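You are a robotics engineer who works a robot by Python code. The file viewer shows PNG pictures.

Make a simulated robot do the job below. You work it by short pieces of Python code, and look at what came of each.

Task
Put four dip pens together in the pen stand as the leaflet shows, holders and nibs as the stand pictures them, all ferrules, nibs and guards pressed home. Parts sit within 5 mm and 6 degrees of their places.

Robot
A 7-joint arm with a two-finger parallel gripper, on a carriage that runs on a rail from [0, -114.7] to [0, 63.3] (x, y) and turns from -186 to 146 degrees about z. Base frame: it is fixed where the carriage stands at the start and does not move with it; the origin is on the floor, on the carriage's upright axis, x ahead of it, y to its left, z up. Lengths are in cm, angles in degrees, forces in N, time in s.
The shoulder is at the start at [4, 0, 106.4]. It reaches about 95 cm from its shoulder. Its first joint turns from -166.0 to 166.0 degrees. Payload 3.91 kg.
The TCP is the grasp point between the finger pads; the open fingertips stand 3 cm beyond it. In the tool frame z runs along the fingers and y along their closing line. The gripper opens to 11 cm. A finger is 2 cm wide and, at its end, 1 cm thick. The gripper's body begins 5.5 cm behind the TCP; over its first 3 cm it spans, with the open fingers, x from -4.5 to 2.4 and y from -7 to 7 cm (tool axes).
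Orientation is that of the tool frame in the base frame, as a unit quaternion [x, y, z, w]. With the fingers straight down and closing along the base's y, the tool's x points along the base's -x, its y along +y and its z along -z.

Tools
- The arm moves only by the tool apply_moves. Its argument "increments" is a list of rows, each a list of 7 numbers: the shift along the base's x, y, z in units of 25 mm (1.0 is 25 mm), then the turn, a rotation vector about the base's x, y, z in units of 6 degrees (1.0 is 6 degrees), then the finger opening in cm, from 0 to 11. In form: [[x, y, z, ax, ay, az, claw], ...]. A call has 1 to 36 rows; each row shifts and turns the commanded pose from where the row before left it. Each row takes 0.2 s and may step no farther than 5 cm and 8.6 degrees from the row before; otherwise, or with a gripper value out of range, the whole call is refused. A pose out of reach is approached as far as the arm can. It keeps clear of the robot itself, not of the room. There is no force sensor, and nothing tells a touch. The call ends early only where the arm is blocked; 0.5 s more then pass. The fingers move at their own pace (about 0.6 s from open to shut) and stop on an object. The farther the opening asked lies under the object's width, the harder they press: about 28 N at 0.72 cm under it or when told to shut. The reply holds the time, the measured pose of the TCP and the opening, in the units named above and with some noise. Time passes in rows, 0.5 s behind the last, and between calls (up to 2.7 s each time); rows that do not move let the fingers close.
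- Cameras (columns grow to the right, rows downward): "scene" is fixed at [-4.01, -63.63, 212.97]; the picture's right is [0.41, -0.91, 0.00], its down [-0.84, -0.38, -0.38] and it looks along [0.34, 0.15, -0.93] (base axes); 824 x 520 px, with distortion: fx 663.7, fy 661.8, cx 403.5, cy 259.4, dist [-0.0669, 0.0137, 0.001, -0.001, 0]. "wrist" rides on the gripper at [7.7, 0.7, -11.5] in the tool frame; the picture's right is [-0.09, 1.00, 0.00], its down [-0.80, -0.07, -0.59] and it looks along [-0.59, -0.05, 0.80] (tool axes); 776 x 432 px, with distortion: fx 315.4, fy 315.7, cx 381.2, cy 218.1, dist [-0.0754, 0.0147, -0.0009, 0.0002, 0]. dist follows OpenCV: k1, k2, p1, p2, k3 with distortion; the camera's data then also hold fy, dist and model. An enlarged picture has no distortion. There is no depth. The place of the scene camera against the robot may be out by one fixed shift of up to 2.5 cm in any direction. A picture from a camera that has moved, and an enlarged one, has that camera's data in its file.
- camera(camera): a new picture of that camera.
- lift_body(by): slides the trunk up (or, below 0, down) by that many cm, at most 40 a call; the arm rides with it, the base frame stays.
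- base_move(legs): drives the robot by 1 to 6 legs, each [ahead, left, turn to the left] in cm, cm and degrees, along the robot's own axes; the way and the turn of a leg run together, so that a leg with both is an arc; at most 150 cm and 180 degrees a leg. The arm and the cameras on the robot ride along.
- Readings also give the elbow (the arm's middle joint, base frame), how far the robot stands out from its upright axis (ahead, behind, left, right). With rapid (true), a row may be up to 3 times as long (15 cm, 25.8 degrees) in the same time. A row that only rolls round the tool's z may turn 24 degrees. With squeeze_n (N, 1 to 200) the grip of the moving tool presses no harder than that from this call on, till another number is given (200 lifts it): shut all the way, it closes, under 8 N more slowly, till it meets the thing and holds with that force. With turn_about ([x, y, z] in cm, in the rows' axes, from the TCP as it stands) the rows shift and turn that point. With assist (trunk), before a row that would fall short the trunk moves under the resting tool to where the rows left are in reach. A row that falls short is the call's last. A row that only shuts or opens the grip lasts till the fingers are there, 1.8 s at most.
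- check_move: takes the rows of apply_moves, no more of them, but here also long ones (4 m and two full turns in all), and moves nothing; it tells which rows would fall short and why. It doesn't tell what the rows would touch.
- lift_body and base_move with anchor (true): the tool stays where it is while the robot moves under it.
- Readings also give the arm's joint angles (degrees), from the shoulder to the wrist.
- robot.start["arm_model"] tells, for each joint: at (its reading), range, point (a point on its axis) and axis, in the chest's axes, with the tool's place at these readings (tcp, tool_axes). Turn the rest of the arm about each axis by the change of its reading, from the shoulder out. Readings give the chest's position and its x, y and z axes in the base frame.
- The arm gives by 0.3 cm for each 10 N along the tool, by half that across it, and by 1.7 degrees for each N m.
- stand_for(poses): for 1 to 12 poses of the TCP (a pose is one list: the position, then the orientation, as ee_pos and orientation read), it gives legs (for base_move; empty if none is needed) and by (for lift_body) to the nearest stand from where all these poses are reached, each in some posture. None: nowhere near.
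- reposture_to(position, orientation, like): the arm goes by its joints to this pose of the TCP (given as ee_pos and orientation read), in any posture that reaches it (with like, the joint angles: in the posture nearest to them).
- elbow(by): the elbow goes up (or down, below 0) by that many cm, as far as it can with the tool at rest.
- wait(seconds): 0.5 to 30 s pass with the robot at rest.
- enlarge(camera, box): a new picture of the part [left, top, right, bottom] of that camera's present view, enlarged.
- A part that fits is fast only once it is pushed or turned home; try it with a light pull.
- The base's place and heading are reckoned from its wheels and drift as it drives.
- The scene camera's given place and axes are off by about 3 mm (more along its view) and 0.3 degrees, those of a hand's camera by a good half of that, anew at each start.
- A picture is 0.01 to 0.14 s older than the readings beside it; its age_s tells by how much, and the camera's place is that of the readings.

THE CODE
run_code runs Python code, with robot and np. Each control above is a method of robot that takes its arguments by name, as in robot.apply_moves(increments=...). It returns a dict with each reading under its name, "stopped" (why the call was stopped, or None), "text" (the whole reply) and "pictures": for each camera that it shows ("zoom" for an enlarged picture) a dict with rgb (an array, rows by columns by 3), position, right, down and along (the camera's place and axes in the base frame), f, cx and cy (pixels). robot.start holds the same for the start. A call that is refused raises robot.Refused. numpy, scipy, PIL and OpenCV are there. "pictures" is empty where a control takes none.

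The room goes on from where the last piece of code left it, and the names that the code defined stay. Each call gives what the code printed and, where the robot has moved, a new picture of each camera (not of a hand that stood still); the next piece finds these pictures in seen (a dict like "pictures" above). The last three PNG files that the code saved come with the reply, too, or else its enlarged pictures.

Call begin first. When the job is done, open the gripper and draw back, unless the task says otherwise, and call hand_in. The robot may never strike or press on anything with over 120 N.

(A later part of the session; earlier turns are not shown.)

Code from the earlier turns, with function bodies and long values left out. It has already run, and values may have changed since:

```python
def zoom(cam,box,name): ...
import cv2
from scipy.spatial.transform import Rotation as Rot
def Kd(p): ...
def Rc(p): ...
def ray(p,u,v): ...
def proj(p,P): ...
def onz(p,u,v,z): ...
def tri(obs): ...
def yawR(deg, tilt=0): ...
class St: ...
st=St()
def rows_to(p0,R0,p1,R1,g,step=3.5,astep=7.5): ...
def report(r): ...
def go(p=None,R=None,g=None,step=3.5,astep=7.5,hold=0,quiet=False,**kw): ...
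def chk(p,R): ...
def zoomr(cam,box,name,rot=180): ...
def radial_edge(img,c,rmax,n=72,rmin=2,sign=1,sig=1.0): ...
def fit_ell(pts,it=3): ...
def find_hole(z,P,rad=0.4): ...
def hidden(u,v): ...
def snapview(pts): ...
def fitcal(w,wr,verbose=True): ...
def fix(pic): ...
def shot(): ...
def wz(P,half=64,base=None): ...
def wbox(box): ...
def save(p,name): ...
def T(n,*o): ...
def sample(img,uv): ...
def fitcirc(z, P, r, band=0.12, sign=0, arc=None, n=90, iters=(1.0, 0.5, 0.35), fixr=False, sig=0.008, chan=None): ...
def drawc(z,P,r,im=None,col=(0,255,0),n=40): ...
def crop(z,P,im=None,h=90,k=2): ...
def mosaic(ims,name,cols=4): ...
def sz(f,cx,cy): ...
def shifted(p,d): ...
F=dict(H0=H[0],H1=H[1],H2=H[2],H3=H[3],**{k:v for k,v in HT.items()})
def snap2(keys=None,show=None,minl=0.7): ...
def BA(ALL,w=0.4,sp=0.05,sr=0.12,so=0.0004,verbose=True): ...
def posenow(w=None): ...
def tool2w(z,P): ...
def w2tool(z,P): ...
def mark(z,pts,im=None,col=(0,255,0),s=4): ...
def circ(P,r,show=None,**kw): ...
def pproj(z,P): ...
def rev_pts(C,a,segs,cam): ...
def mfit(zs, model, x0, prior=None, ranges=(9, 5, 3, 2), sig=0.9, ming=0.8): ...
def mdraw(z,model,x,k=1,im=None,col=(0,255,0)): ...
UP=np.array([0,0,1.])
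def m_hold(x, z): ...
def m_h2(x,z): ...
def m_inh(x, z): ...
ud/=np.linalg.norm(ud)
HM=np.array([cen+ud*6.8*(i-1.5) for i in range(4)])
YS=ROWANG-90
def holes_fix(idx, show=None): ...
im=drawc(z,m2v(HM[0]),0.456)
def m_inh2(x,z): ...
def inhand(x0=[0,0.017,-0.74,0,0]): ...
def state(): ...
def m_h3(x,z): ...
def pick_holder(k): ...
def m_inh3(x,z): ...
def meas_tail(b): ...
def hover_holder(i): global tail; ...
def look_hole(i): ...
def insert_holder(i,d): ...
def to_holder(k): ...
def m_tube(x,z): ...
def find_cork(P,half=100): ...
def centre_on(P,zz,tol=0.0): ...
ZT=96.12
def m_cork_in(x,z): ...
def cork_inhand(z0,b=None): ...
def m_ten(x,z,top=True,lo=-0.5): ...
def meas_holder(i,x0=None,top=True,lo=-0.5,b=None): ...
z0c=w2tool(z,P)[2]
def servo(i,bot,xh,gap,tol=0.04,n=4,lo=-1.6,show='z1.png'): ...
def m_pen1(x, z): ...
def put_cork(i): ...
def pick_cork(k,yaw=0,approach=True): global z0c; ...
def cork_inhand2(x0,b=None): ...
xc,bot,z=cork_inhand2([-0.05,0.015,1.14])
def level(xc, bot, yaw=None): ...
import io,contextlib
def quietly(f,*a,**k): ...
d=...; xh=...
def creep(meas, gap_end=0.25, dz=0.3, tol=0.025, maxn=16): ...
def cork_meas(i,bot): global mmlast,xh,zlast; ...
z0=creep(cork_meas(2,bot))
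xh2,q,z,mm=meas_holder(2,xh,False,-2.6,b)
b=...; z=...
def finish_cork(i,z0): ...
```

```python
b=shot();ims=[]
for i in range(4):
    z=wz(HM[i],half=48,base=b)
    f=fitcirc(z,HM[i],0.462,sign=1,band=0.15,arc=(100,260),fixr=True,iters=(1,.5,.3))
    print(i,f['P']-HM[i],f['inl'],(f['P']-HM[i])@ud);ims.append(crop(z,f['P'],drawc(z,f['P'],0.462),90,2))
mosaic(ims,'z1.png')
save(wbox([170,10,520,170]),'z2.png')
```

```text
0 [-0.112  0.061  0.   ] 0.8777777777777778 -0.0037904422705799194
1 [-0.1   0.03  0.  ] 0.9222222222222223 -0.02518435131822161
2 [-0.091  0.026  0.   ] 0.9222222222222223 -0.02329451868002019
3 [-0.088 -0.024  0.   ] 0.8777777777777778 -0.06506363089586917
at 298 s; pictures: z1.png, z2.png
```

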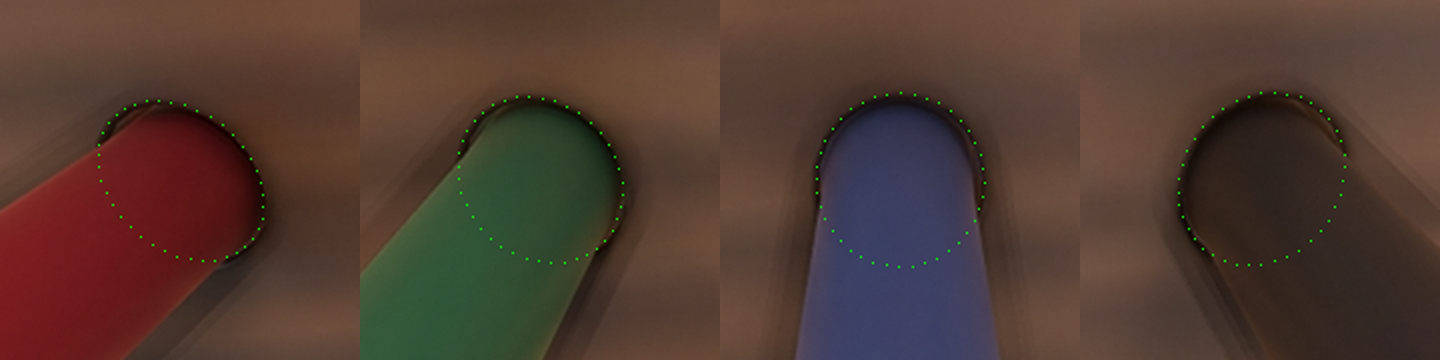

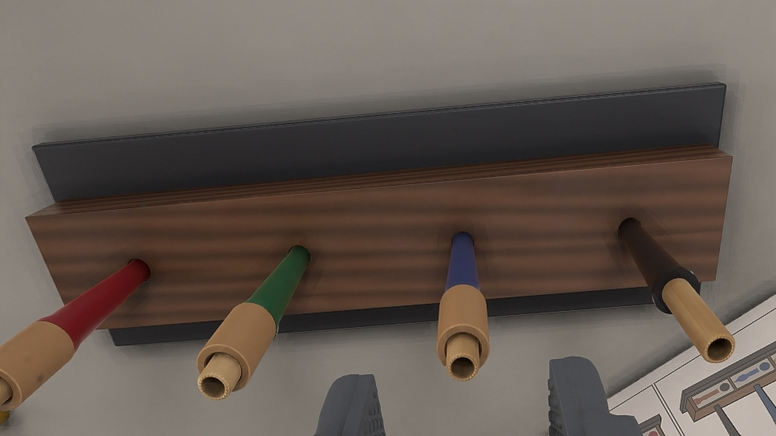

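```python
st.p=st.p+[0.03,0,0.2];st.R=Rot.from_euler('z',0.35,degrees=True)*st.R
_go=go
def go(p=None,R=None,g=None,contact=False,**kw):
    r=_go(p,R,g,**kw)
    if not contact:
        e=np.array(r['ee_pos'])-st.p;a=(Rot.from_quat(r['orientation'])*st.R.inv()).as_rotvec()
        if np.linalg.norm(e)<0.6:
            st.p=st.p+0.1*e;st.R=Rot.from_rotvec(0.06*a)*st.R
    return r
go([46,-20,106],yawR(0),hold=2)
r0=st.last
r=robot.base_move(legs=[[0,-10,0]]);print(r['text'])
r=robot.wait(seconds=1);st.last=r
dy=r['robot x, y, heading'][1]-r0['robot x, y, heading'][1];print(dy,r['ee_pos'],st.p)
st.p=st.p+[0,dy,0]
chk([F['c1'][0],F['c1'][1],104],yawR(0));chk([F['c1'][0],F['c1'][1],84.2],yawR(0));chk([F['c1'][0],F['c1'][1],90],yawR(0))
```

```text
t 299.2 pos [46.05, -19.9, 106.02] err [0.05 0.1  0.02] aerr [-0.11 -0.34  0.  ] w 4.02 stop None
clock: 300.7
ee_pos: [45.98, -29.75, 105.97]
orientation: [0.002, 1.0, 0.0, 0.003]
gripper_width: 4.02
joint angles: [40.5, 25.2, 70.0, 111.3, -27.1, 62.1, 41.1]
elbow: [19.55, -50.23, 140.0]
trunk travel left (down, up): [-50.9, 8.1]
robot x, y, heading: [0.12, -41.73, -0.3]
stands out: [51.6, 20.9, 126.0, 94.0]
chest position: [-0.03, -41.69, 106.47]
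chest axes: [[1.0, 0.0, 0.0], [0.0, 1.0, -0.0002], [0.0, 0.0002, 1.0]]
-9.66 [46.11, -29.87, 105.94] [ 46.005 -19.99  106.002]
every row is in reach
every row is in reach
every row is in reach
at 302 s; pictures: scene, wrist
```

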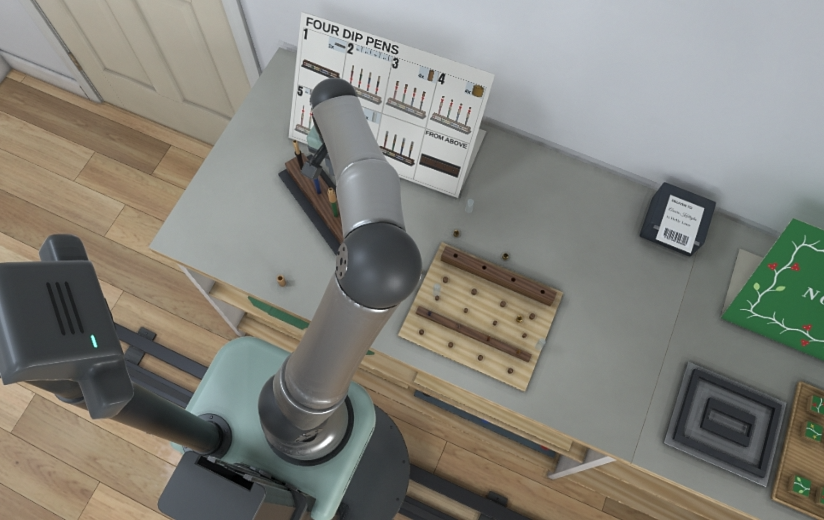

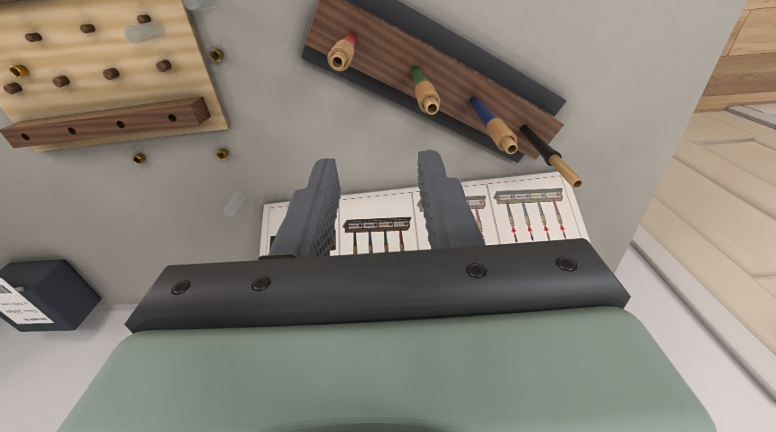

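```python
st.p=np.array([46.03,-29.83,105.98])
r=robot.elbow(by=4);print(r['text']);st.last=r
F['c1'][2]=83.12
pick_cork('c1')
def put_cork(i):
    global xh
    go([HM[i][0],HM[i][1],104.5],yawR(YS),hold=3,squeeze_n=25)
    b=shot();xc,bot,z=cork_inhand(z0c,b)
    xh,q,z,mm=meas_holder(i,b=b);assert min(q[:2])>0.6
    d=xh[:3]-tool2w(b,bot);print(d)
    go(st.p+[d[0],d[1],d[2]+2.4],step=1,quiet=True);go(st.p+[0,0,-0.4],step=0.15,hold=1,quiet=True)
    z0=creep(cork_meas(i,bot))
    go([st.p[0],st.p[1],z0-0.3],step=0.12,hold=1,contact=True)
    for dzz in (0.3,0.5):
        go(st.p+[0,0,-dzz],step=0.15,hold=1,contact=True)
        b=shot();xc2,bot2,z=cork_inhand(z0c,b)
        assert st.last['ee_pos'][2]-st.p[2]<0.25
    finish_cork(i,z0)
put_cork(3)
```

```text
clock: 303.2
ee_pos: [46.12, -29.89, 105.95]
orientation: [0.002, 1.0, 0.001, 0.003]
gripper_width: 4.02
joint angles: [7.7, 12.8, 26.8, 111.3, -7.0, 57.1, 22.5]
elbow: [16.01, -41.76, 142.57]
trunk travel left (down, up): [-50.9, 8.1]
robot x, y, heading: [-0.1, -41.6, 0.2]
stands out: [51.4, 20.9, 126.1, 94.0]
chest position: [0.03, -41.81, 106.46]
chest axes: [[1.0, 0.0, 0.0], [0.0, 1.0, 0.0001], [0.0, -0.0001, 1.0]]
cork [ 27.94  -21.622  83.12    0.491   0.754   3.261] [[1.0, 1.0, 0.96, 1.0]] tool [ 0.062 -0.153  8.851]
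t 308.3 pos [27.88, -21.75, 87.43] err [-0.1  -0.09 -0.07] aerr [-0.21 -0.19 -0.21] w 4.02 stop None
cork [ 27.894 -21.685  83.12    0.491   0.752   3.279] [[1.0, 1.0, 1.0, 0.8]] tool [0.037 0.039 4.338]
t 309.8 pos [27.87, -21.79, 84.07] err [-0.06 -0.16 -0.13] aerr [-0.2  -0.18 -0.2 ] w 4.02 stop None
cork [ 27.953 -21.666  83.12    0.489   0.751   3.234] [[1.0, 0.85, 0.93, 0.95]] tool [-0.056  0.062  1.003]
t 312.8 pos [27.87, -21.79, 84.07] err [-0.05 -0.13 -0.11] aerr [-0.17 -0.16 -0.17] w 1.4 stop None
t 317.5 pos [52.24, -14.43, 104.47] err [ 0.07 -0.06 -0.03] aerr [0.   0.   0.08] w 1.37 stop None
 cork in hand [-0.061  0.016  1.003 -0.004 -0.001] [[0.97, 0.93, 1.0]] bottom [-0.049  0.018  4.253]
 holder [ 52.121 -14.342  96.128   0.006  -0.004] [[1.0, 1.0, 0.7, 0.85, 0.93]]
[-0.141  0.073 -4.101]
  d [ 0.016 -0.079 -2.052] gap 2.05
  d [ 0.044  0.008 -1.591] gap 1.60
  d [ 0.006  0.036 -1.104] gap 1.13
  d [ 0.02   0.048 -0.758] gap 0.81
  d [-0.031 -0.01  -0.547] gap 0.52
  d [-0.006  0.003 -0.29 ] gap 0.26
t 325.3 pos [52.14, -14.44, 100.1] err [ 0.04 -0.1   0.02] aerr [-0.08  0.02  0.14] w 1.37 stop None
t 326.0 pos [52.1, -14.4, 99.76] err [-0.   -0.06 -0.02] aerr [-0.08  0.02  0.14] w 1.37 stop None
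 cork in hand [-0.062  0.016  1.004 -0.004 -0.001] [[0.97, 0.64, 0.95]] bottom [-0.05   0.018  4.254]
t 327.1 pos [52.17, -14.29, 99.42] err [0.07 0.05 0.14] aerr [-0.08  0.02  0.14] w 1.37 stop None
 cork in hand [-0.061  0.016  1.003 -0.004 -0.   ] [[0.97, 0.64, 1.0]] bottom [-0.049  0.017  4.253]
t 329.8 pos [52.04, -14.3, 96.48] err [-0.06  0.04  0.1 ] aerr [-0.08  0.02  0.14] w 1.37 stop None
t 331.1 pos [52.12, -14.42, 96.0] err [ 0.02 -0.09  0.  ] aerr [-0.07  0.02  0.13] w 1.37 stop None
t 334.7 pos [52.08, -14.32, 100.84] err [-0.09  0.05  0.03] aerr [-0.03 -0.11 -0.03] w 3.95 stop None
[ 52.08  -14.369  96.122  -0.004   0.003   1.247] [[0.87, 1.0, 0.71, 1.0, 1.0, 0.79]]
at 335 s; pictures: scene, wrist, z2.png
```

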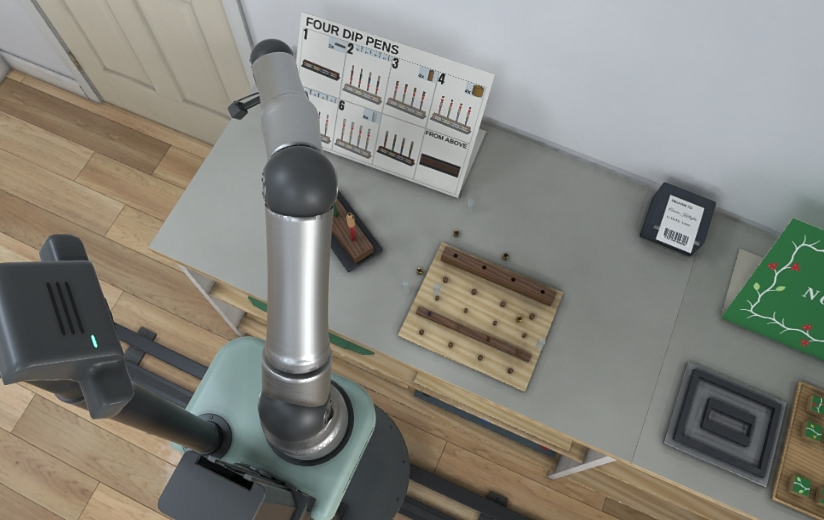

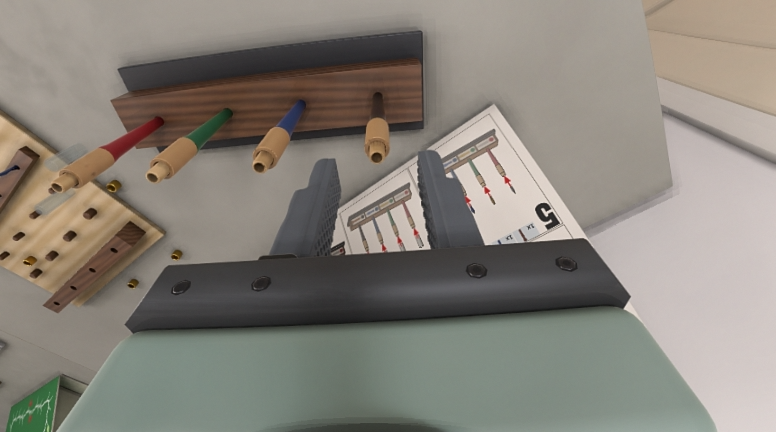

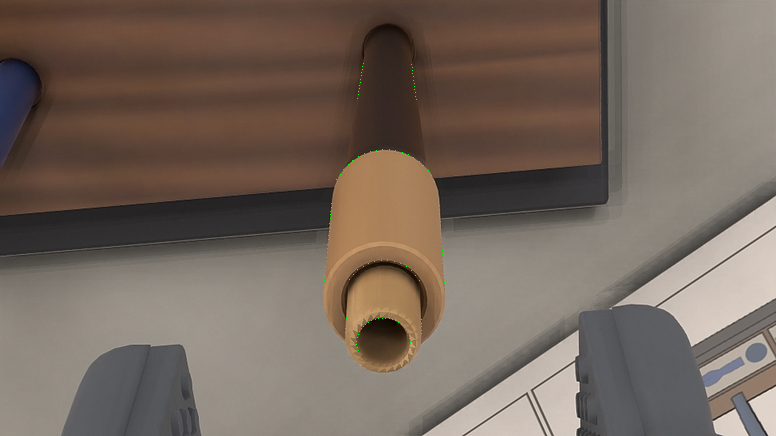

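```python
P=F['f2']
go([st.p[0],st.p[1],104],g=3,quiet=True)
go([P[0],P[1],104],yawR(0),quiet=True)
go([P[0],P[1],90],hold=3)
za=wz(P-[0,0,0.4],half=48)
go([P[0],P[1],85.5],step=1.5,hold=4)
zb=wz(P-[0,0,0.4],half=48)
save(za,'z1.png');save(crop(zb,P-[0,0,0.4],None,130,4),'z2.png')
for z in (za,zb):
    f=fitcirc(z,P,0.48,sign=1,band=0.15,iters=(1,.6,.3));print(f['P'],f['r'],f['inl'])
```

```text
t 339.7 pos [53.59, -50.82, 90.07] err [-0.2   0.03  0.07] aerr [-0.   -0.22 -0.33] w 3.07 stop None
t 341.4 pos [53.87, -50.86, 85.54] err [ 0.08 -0.01  0.04] aerr [-0.   -0.21 -0.31] w 3.07 stop None
[ 53.662 -50.844  80.837] 0.479273922056077 0.7666666666666667
[ 53.737 -50.848  80.837] 0.4816101897900047 0.7666666666666667
at 341 s; pictures: scene, wrist, z1.png, z2.png
```

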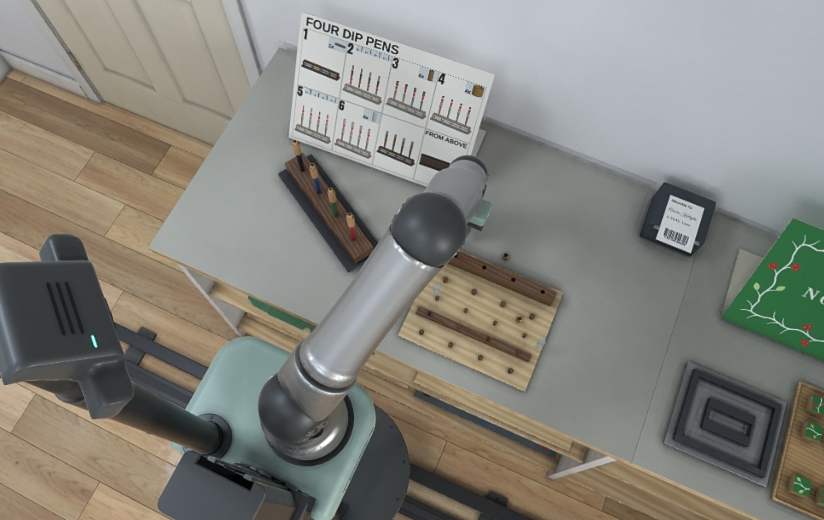

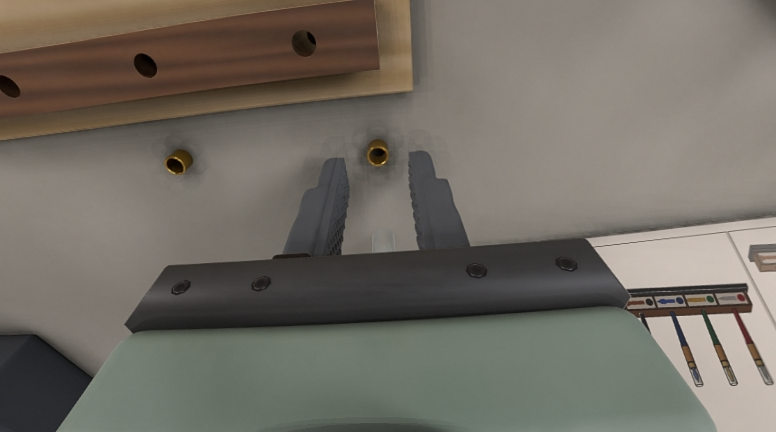

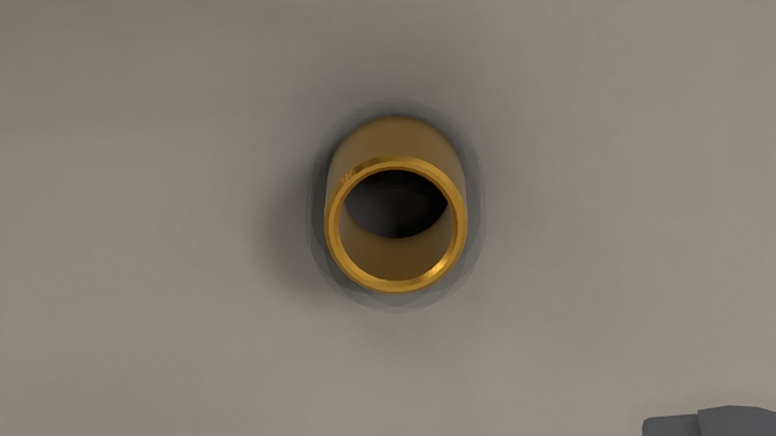

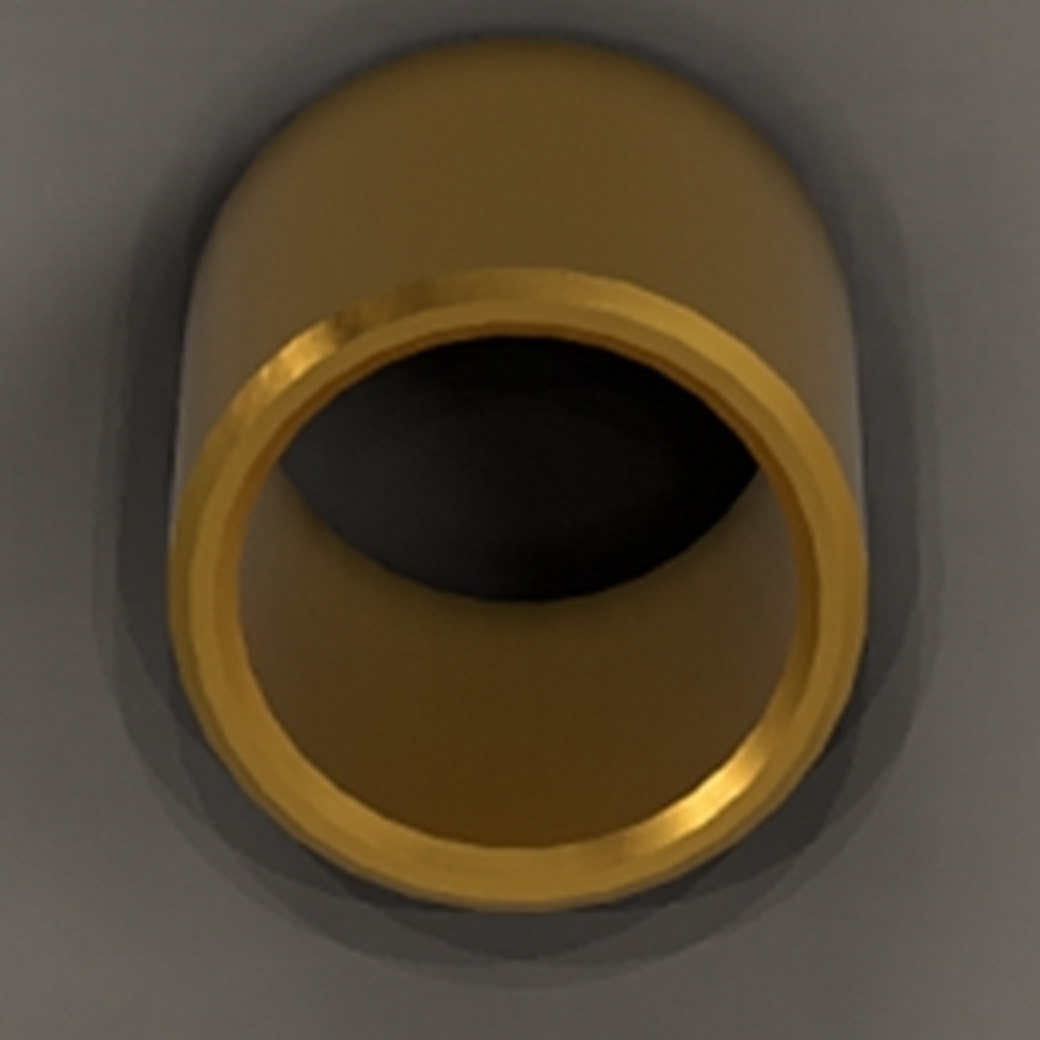

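```python
def m_fer(x,z):
    X,Y,Z,ri,ro,h=x[:6]
    return x[:3],UP,[('arc',0,ri,0,350,36),('arc',0,ro,-80,80,20),('arc',-h,ro,120,240,20),('arc',-h,ri,-35,35,12)]
for z in (za,zb):
    f=fitcirc(z,P,0.48,sign=1,band=0.15,iters=(1,.6,.3))
    x,q=mfit(z,m_fer,[*f['P'],0.48,0.595,0.95],prior=np.array([1,1,.001,1,1,1]),ranges=(7,4,3,2));print(x,q,w2tool(z,x[:3]))
def find_fer(P):
    b=shot();z=wz(P-[0,0,0.4],half=56,base=b);best=None
    for d in [(0,0),(.2,0),(-.2,0),(0,.2),(0,-.2)]:
        f=fitcirc(z,P+[*d,0],0.48,sign=1,band=0.16,n=60,iters=(1,.6,.3))
        x,q=mfit(z,m_fer,[*f['P'],0.479,0.595,0.93],prior=np.array([1,1,.001,.003,.003,.02]),ranges=(7,4,3,2))
        if best is None or sum(q[0])>best[0]: best=(sum(q[0]),x,q)
        if best[0]>3.2: break
    _,x,q=best;print('ferrule',x,q,'tool',w2tool(z,x[:3]));return x[:3],q[0],z,x
P,q,z,x=find_fer(P);d=P-tool2w(z,[0,0,w2tool(z,P)[2]])
go([st.p[0]+d[0],st.p[1]+d[1],83.12],step=0.4,hold=2)
P,q,z,x=find_fer(P);save(mdraw(z,m_fer,x,2),'z1.png')
```

```text
[ 53.661 -50.844  80.837   0.48    0.601   0.975] [[1.0, 0.95, 0.75, 1.0]] [ 0.031 -0.012  9.205]
[ 53.738 -50.848  80.837   0.481   0.601   0.975] [[1.0, 0.95, 0.95, 1.0]] [0.11  0.007 4.687]
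ferrule [ 53.733 -50.852  80.837   0.48    0.599   0.973] [[1.0, 0.95, 0.75, 1.0]] tool [0.115 0.004 4.687]
t 343.1 pos [53.83, -50.81, 83.13] err [0.15 0.04 0.01] aerr [-0.   -0.2  -0.29] w 3.07 stop None
ferrule [ 53.767 -50.717  80.837   0.481   0.6     0.977] [[1.0, 1.0, 1.0, 1.0]] tool [0.009 0.107 2.289]
at 343 s; pictures: scene, wrist, z1.png
```

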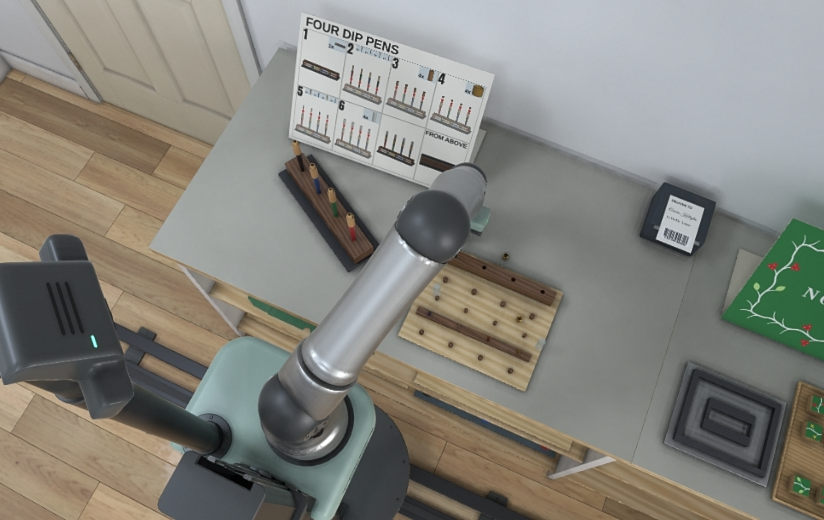

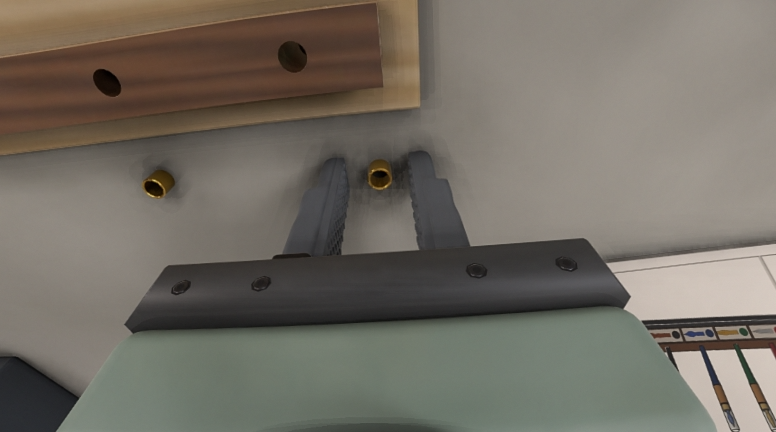

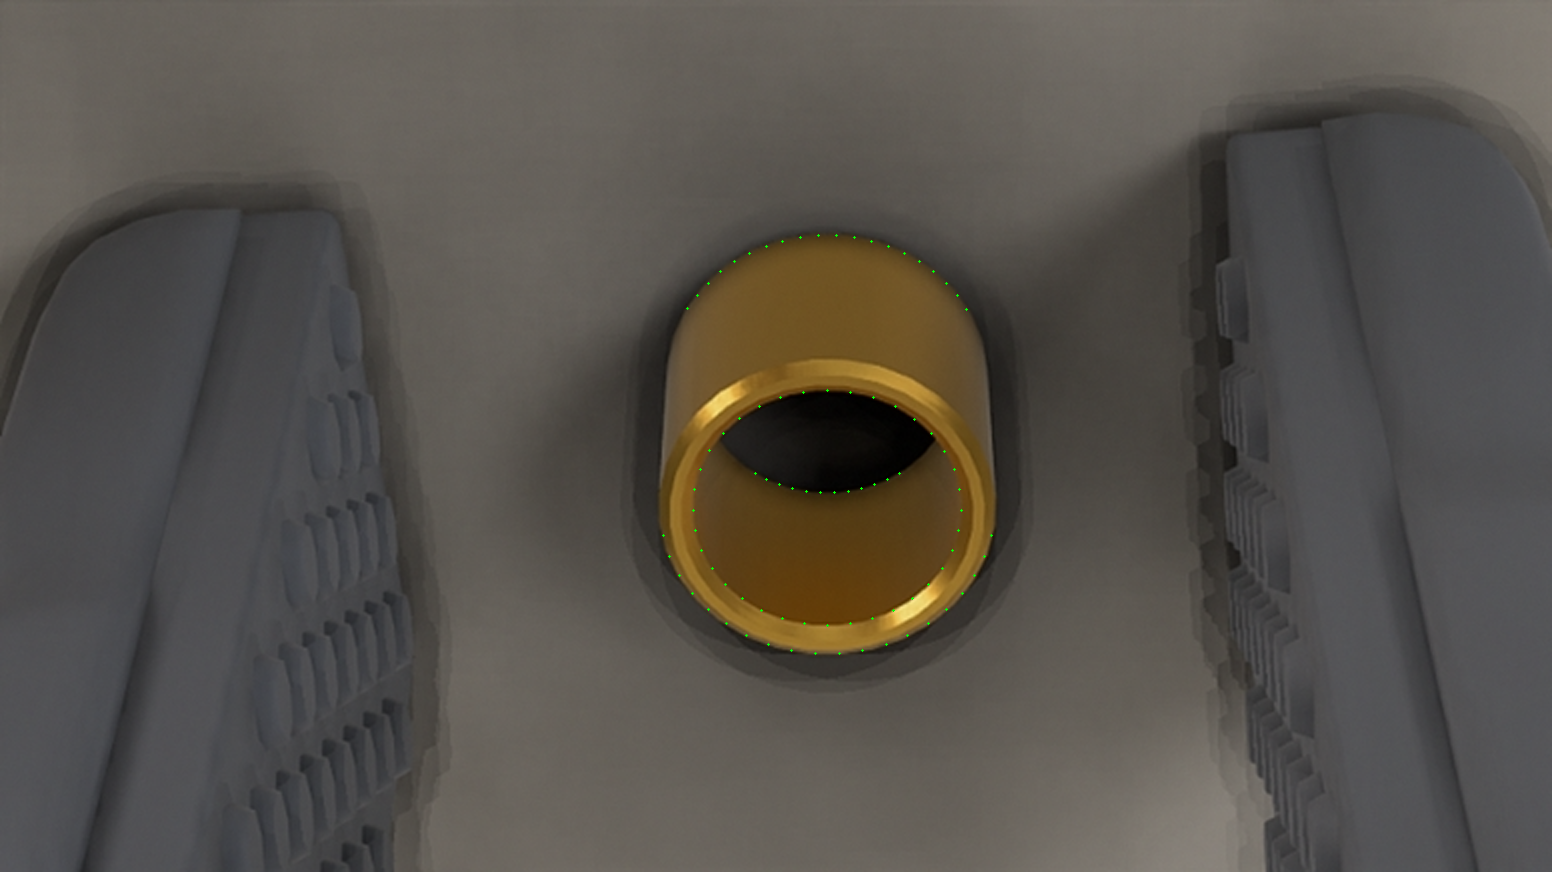

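```python
HF=0.975
def m_fer_in(x,z):
    C=tool2w(z,x[:3]);a=z['tR'].apply(np.array([x[3],x[4],-1.]))
    return C,a,[('arc',0,0.48,0,350,36),('arc',0,.6,-55,55,14),('arc',-HF,.6,125,235,20),('arc',-HF,.48,-35,35,12)]
def fer_inhand(x0,b=None,pz=0.03):
    b=b or shot();z=wz(tool2w(b,[0,0,x0[2]+0.4]),half=56,base=b)
    x,q=mfit(z,m_fer_in,x0,prior=np.array([.1,1,pz,.03,.02]),ranges=(12,7,4,3,2))
    bot=x[:3]-(HF+0.03)*np.array([x[3],x[4],-1]);print(' ferrule in hand',x,q,'bottom',bot);return x,bot,z
ZC=95.0
def m_top(x,z):
    return x[:3],UP,[('arc',0,0.31,70,290,30),('side',-0.15,-0.9,.447,.447,10),('arc',-0.05,0.447,-70,70,20)]
def m_ck(x,z):
    return x[:3],UP,[('side',-0.6,-3.0,.75,.75,20),('arc',-3.22,0.75,115,245,20),('arc',-0.03,0.75,135,225,14)]
def meas_top(i,b,x0=None):
    P=np.array([*HM[i][:2],ZT]) if x0 is None else x0
    z=wz(P-[0,0,1.8],half=56,base=b);best=None
    for d in [(0,0),(.15,0),(-.15,0),(0,.15),(0,-.15)]:
        xc,qc=mfit(z,m_ck,[P[0]+d[0],P[1]+d[1],ZC],prior=np.array([1,1,.001]),ranges=(14,9,5,3,2))
        if best is None or sum(qc[0])>best[0]: best=(sum(qc[0]),xc,qc)
        if best[0]>2.2: break
    _,xc,qc=best
    xt,qt=mfit(z,m_top,[xc[0],xc[1],ZT],prior=np.array([1,1,.001]),ranges=(9,5,3,2))
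    print(' top',xt,qt,'cork',xc,qc,'off',xt-xc);return xt,xc,z
zf=w2tool(z,P)[2];xf0=w2tool(z,P)
go(g=1.7,hold=1,quiet=True);go(g=0,hold=6,squeeze_n=25)
xf,bot,z=fer_inhand([xf0[0],0.015,zf,0,0])
go(st.p+[0,0,2],step=1,quiet=True);go([st.p[0],st.p[1],103],quiet=True)
i=0
go([HM[i][0],HM[i][1],103],yawR(YS),quiet=True)
go([HM[i][0],HM[i][1],102.3],step=0.25,hold=1)
b=shot();xf,bot,z=fer_inhand(xf,b);save(mdraw(z,m_fer_in,xf),'z1.png')
xt,xk,z=meas_top(i,b);save(mdraw(z,m_ck,xk,2,im=mdraw(z,m_top,xt,2),col=(255,0,255)),'z2.png')
print(xt-tool2w(b,bot))
```

```text
t 345.9 pos [53.83, -50.81, 83.13] err [0.12 0.03 0.01] aerr [ 0.   -0.07 -0.26] w 1.1 stop None
 ferrule in hand [-0.015  0.014  2.218 -0.001  0.001] [[0.94, 0.86, 1.0, 1.0]] bottom [-0.014  0.014  3.223]
t 351.1 pos [41.82, -31.95, 102.43] err [-0.04  0.02  0.13] aerr [0.03 0.1  0.21] w 1.1 stop None
 ferrule in hand [0.003 0.016 2.187 0.002 0.001] [[0.97, 1.0, 1.0, 1.0]] bottom [0.001 0.015 3.192]
 top [ 41.787 -31.904  96.12 ] [[0.3, 1.0, 0.9]] cork [ 41.827 -31.938  95.   ] [[1.0, 0.95, 1.0]] off [-0.039  0.035  1.12 ]
[-0.051  0.042 -3.066]
at 351 s; pictures: scene, wrist, z1.png, z2.png
```

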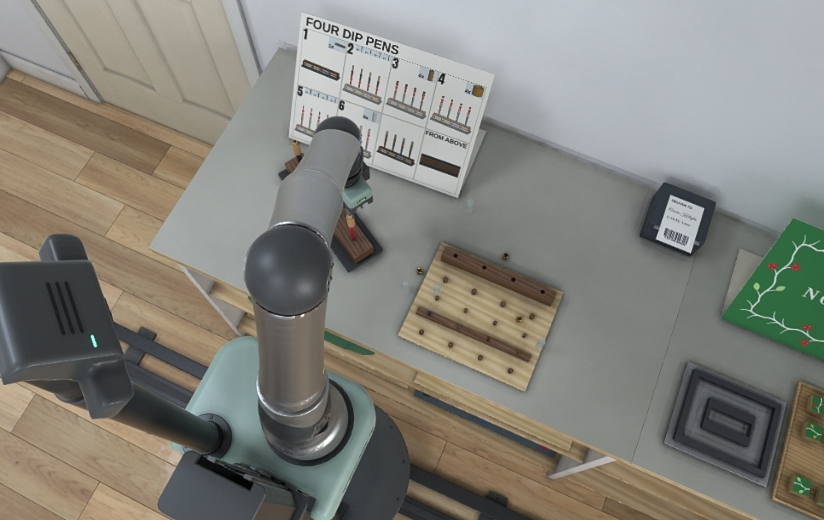

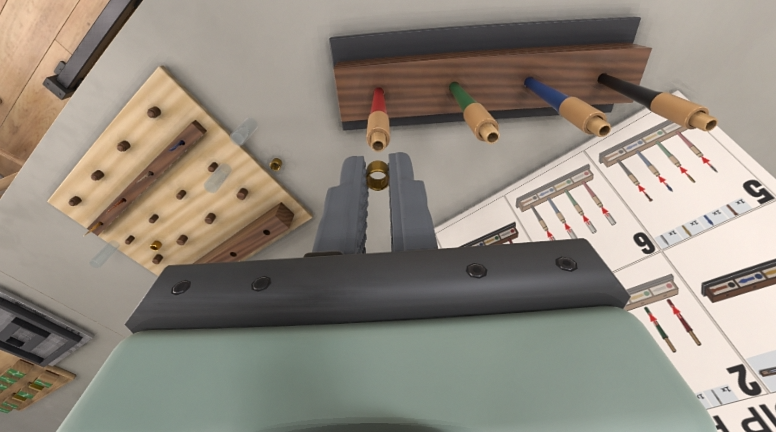

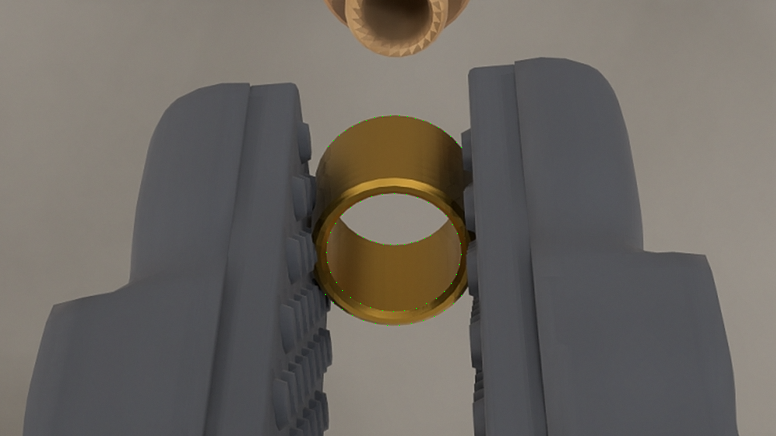

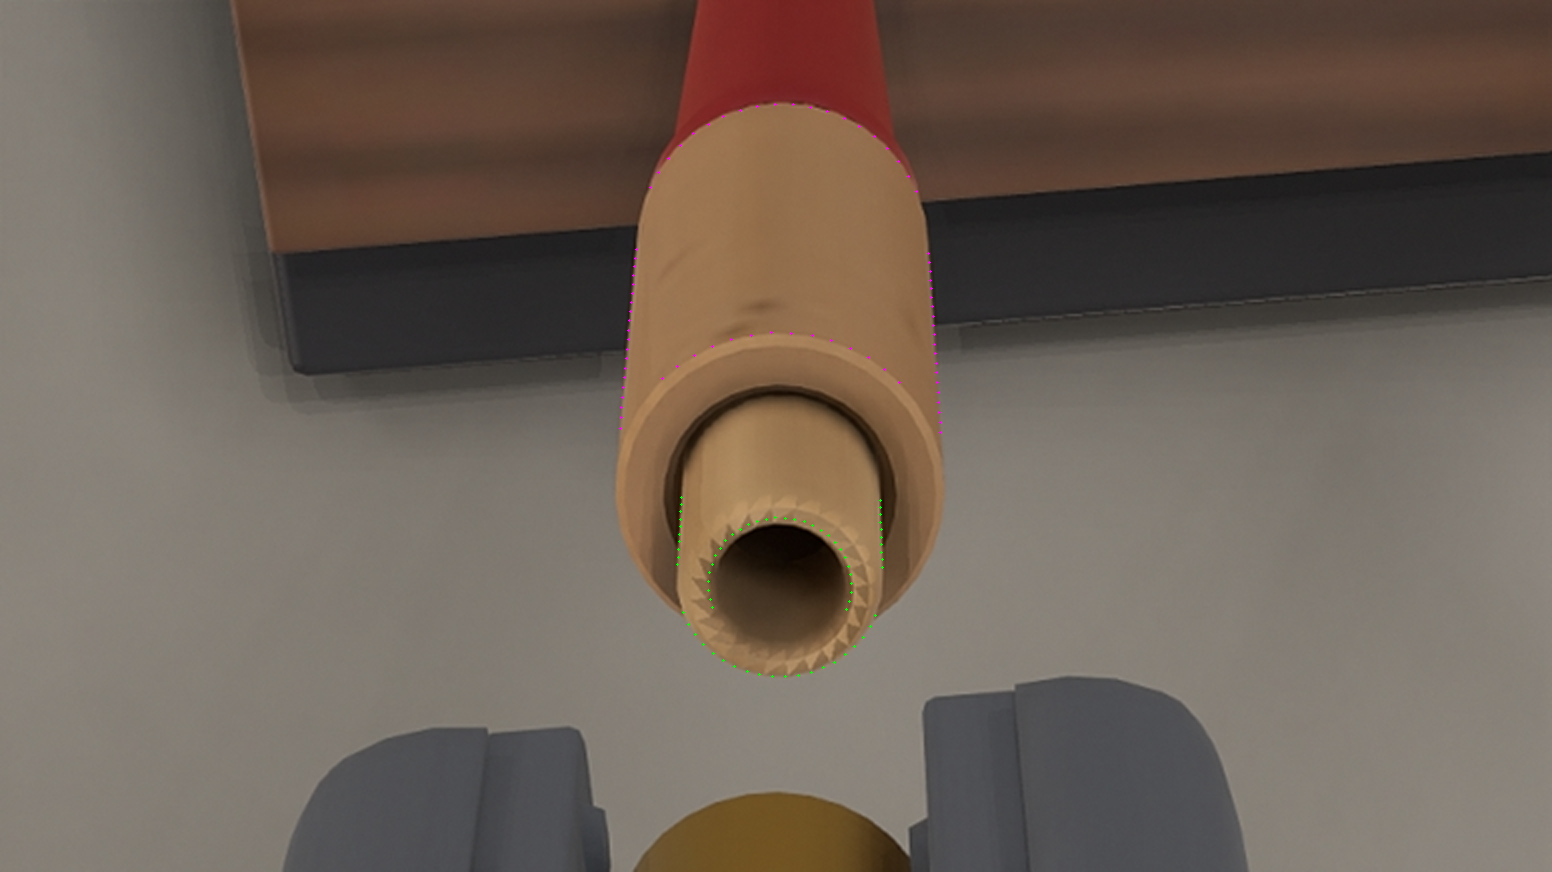

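```python
def m_top(x,z):
    return x[:3],UP,[('arc',0,0.31,90,270,30),('side',-0.25,-0.9,.447,.447,10),('arc',0,x[3],-45,45,16)]
def meas_top(i,b,x0=None):
    P=np.array([*HM[i][:2],ZT]) if x0 is None else x0
    z=wz(P-[0,0,1.8],half=56,base=b);best=None
    for d in [(0,0),(.15,0),(-.15,0),(0,.15),(0,-.15)]:
        xc,qc=mfit(z,m_ck,[P[0]+d[0],P[1]+d[1],ZC],prior=np.array([1,1,.001]),ranges=(14,9,5,3,2))
        if best is None or sum(qc[0])>best[0]: best=(sum(qc[0]),xc,qc)
        if best[0]>2.2: break
    _,xc,qc=best
    xt,qt=mfit(z,m_top,[xc[0],xc[1],ZT,0.41],prior=np.array([1,1,.001,.01]),ranges=(9,5,3,2))
    print(' top',xt,qt,'cork',xc,qc,'off',xt[:3]-xc);return xt,xc,z
xt,xk,z=meas_top(0,b)
def ck_meas(bot,off):
    def f():
        global xk,zlast
        b=shot();zlast=wz(xk-[0,0,0.8],half=56,base=b)
        xk,q=mfit(zlast,m_ck,[xk[0],xk[1],ZC],prior=np.array([1,1,.001]),ranges=(14,9,5,3,2));assert min(q[0][:2])>0.6,q
        return xk+off-tool2w(b,bot)
    return f
off=xt[:3]-xk
z0=creep(ck_meas(bot,off),tol=0.02)
im=mdraw(zlast,m_ck,xk,1,col=(255,0,255));drawc(zlast,xk+off,0.447,im);drawc(zlast,tool2w(zlast,bot),0.48,im,col=(255,255,0));save(cv2.resize(im,None,fx=2,fy=2,interpolation=cv2.INTER_CUBIC),'z1.png')
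```

```text
top [ 41.81  -31.921  96.12    0.398] [[0.8, 1.0, 1.0]] cork [ 41.826 -31.938  95.   ] [[1.0, 0.95, 1.0]] off [-0.016  0.017  1.12 ]
  d [-0.028  0.024 -3.066] gap 3.07
  d [-0.048  0.03  -2.549] gap 2.58
  d [-0.009 -0.068 -2.064] gap 2.11
  d [ 0.01  -0.06  -1.676] gap 1.66
  d [ 0.04   0.059 -1.157] gap 1.20
  d [ 0.026  0.018 -0.854] gap 0.87
  d [-0.047 -0.08  -0.581] gap 0.57
  d [-0.045 -0.053 -0.335] gap 0.29
  d [-0.018  0.074 -1.184] gap 1.18
  d [ 0.019  0.005 -0.895] gap 0.89
  d [ 0.054 -0.015 -0.673] gap 0.63
  d [-0.024 -0.066 -0.36 ] gap 0.34
  d [ 0.002  0.065 -0.243] gap 0.25
  d [ 0.008  0.015 -1.094] gap 1.15
  d [ 0.003 -0.034 -0.839] gap 0.85
  d [ 0.033 -0.04  -0.499] gap 0.53
Traceback (most recent call last):
  File "code60", line 23, in <module>
    z0=creep(ck_meas(bot,off),tol=0.02)
  File "code52", line 14, in creep
    raise RuntimeError('not lined up')
RuntimeError: not lined up
at 368 s; pictures: scene, wrist, 886_zoom.png, 889_zoom.png, 892_zoom.png
```

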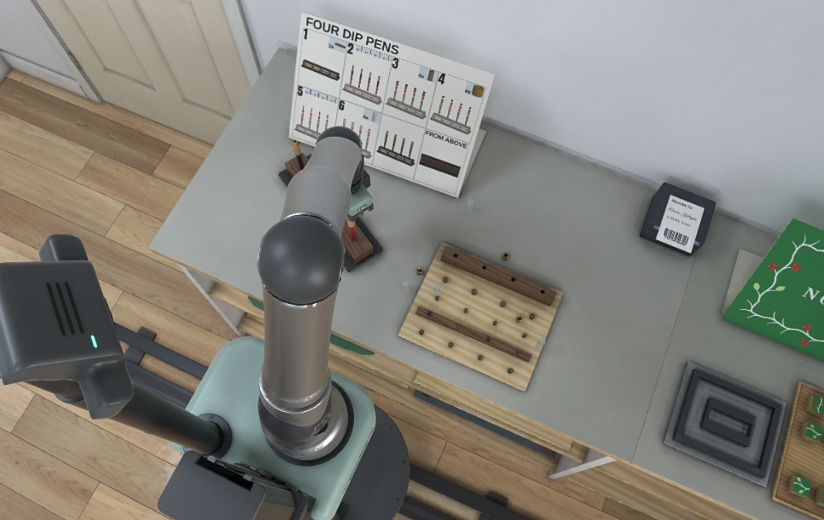

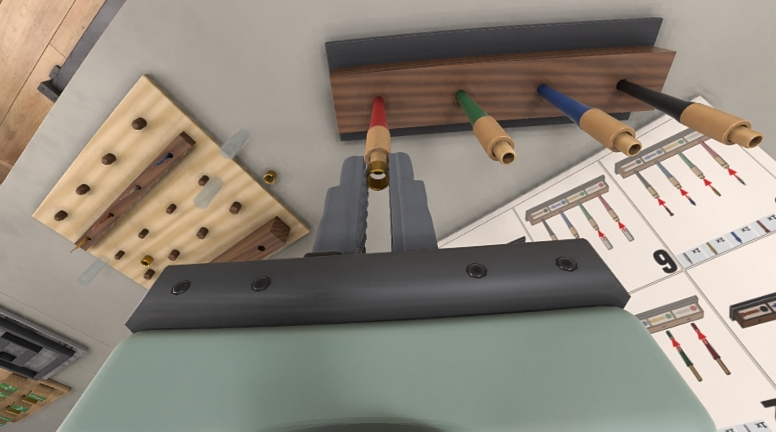

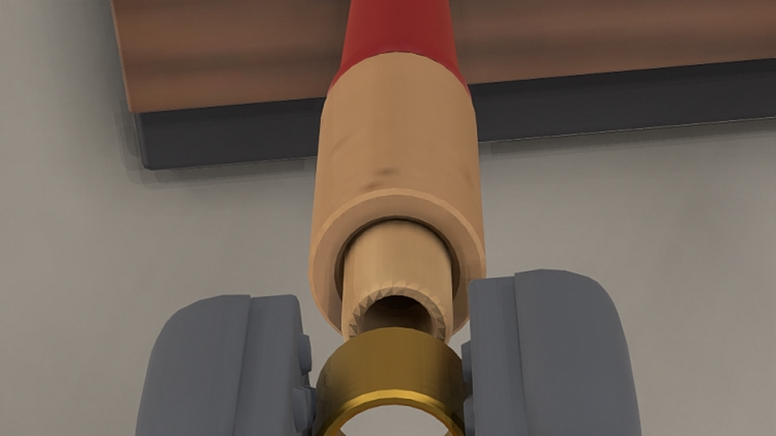

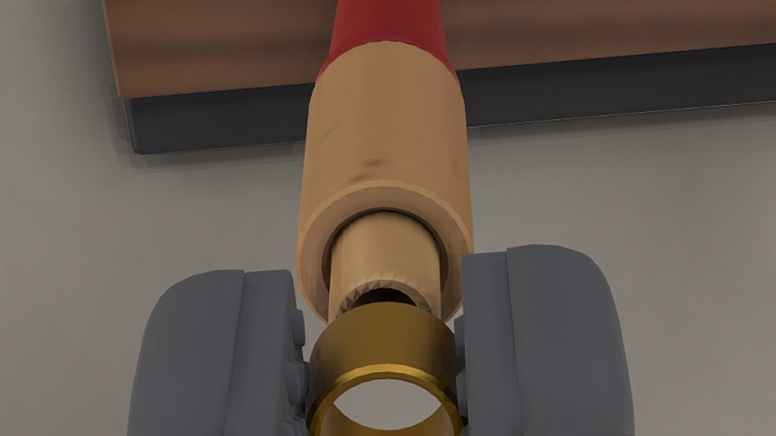

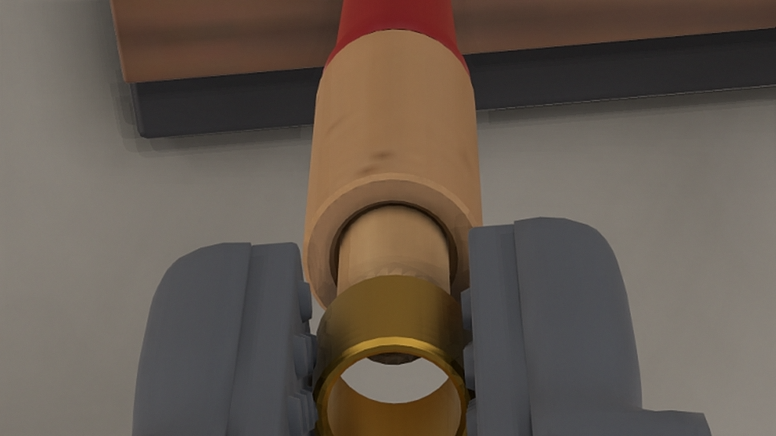

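```python
go(st.p+[0,0,1.6],step=0.6,quiet=True,contact=True);go(st.p+[0,0,-0.3],step=0.15,hold=1,quiet=True,contact=True)
mf=ck_meas(bot,off)
p0=st.p.copy()
def log(tag):
    d=mf();t=st.R.inv().apply(d);print(tag,'cmd',(st.p-p0).round(3),'act',(-d).round(3),'tool',(-t[:2]).round(3),'meas',(np.array(st.last['ee_pos'])-st.p).round(2))
log('start')
for k in range(2): go(hold=4,quiet=True,contact=True);log('hold ')
for s,n in ((0.025,6),(-0.025,8)):
    for k in range(n): go(st.p+[0,s,0],hold=1,quiet=True,contact=True);log('y    ')
for k in range(2): go(hold=4,quiet=True,contact=True);log('hold ')
for s,n in ((0.025,5),(-0.025,6)):
    for k in range(n): go(st.p+[s,0,0],hold=1,quiet=True,contact=True);log('x    ')
save(np.zeros((8,8,3),np.uint8),'z1.png')
```

```text
start cmd [0. 0. 0.] act [0.051 0.042 1.612] tool [-0.022  0.062] meas [0.07 0.09 0.12]
hold  cmd [0. 0. 0.] act [0.047 0.047 1.612] tool [-0.016  0.065] meas [0.08 0.09 0.12]
hold  cmd [0. 0. 0.] act [0.048 0.047 1.612] tool [-0.017  0.065] meas [0.08 0.08 0.12]
y     cmd [0.    0.025 0.   ] act [0.047 0.047 1.612] tool [-0.016  0.064] meas [0.08 0.05 0.12]
y     cmd [0.   0.05 0.  ] act [0.047 0.047 1.612] tool [-0.016  0.064] meas [0.08 0.03 0.12]
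y     cmd [0.    0.075 0.   ] act [0.047 0.047 1.612] tool [-0.017  0.064] meas [0.08 0.   0.12]
y     cmd [0.  0.1 0. ] act [0.048 0.047 1.612] tool [-0.017  0.064] meas [ 0.08 -0.02  0.12]
y     cmd [0.    0.125 0.   ] act [0.047 0.047 1.612] tool [-0.016  0.064] meas [ 0.08 -0.05  0.12]
y     cmd [0.   0.15 0.  ] act [0.047 0.047 1.612] tool [-0.016  0.064] meas [ 0.08 -0.07  0.12]
y     cmd [0.    0.125 0.   ] act [0.048 0.047 1.612] tool [-0.017  0.065] meas [ 0.08 -0.05  0.12]
y     cmd [0.  0.1 0. ] act [0.048 0.047 1.612] tool [-0.017  0.065] meas [ 0.08 -0.01  0.12]
y     cmd [0.    0.075 0.   ] act [0.048 0.047 1.612] tool [-0.017  0.064] meas [0.08 0.   0.12]
y     cmd [0.   0.05 0.  ] act [0.048 0.046 1.612] tool [-0.017  0.064] meas [0.08 0.03 0.12]
y     cmd [0.    0.025 0.   ] act [0.048 0.047 1.612] tool [-0.017  0.065] meas [0.08 0.05 0.12]
y     cmd [0. 0. 0.] act [0.066 0.039 1.53 ] tool [-0.037  0.067] meas [ 0.14 -0.06 -0.03]
y     cmd [ 0.    -0.025  0.   ] act [0.038 0.051 1.53 ] tool [-0.006  0.063] meas [ 0.13 -0.05 -0.03]
Traceback (most recent call last):
  File "code61", line 10, in <module>
    for k in range(n): go(st.p+[0,s,0],hold=1,quiet=True,contact=True);log('y    ')
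                                                                       ~~~^^^^^^^^^
  File "code61", line 6, in log
    d=mf();t=st.R.inv().apply(d);print(tag,'cmd',(st.p-p0).round(3),'act',(-d).round(3),'tool',(-t[:2]).round(3),'meas',(np.array(st.last['ee_pos'])-st.p).round(2))
  File "code60", line 19, in f
    xk,q=mfit(zlast,m_ck,[xk[0],xk[1],ZC],prior=np.array([1,1,.001]),ranges=(14,9,5,3,2));assert min(q[0][:2])>0.6,q
                                                                                                 ^^^^^^^^^^^^^^^^^
AssertionError: [[1.0, 0.05, 0.71]]
at 379 s; pictures: scene, wrist, 940_zoom.png, 943_zoom.png, 946_zoom.png
```

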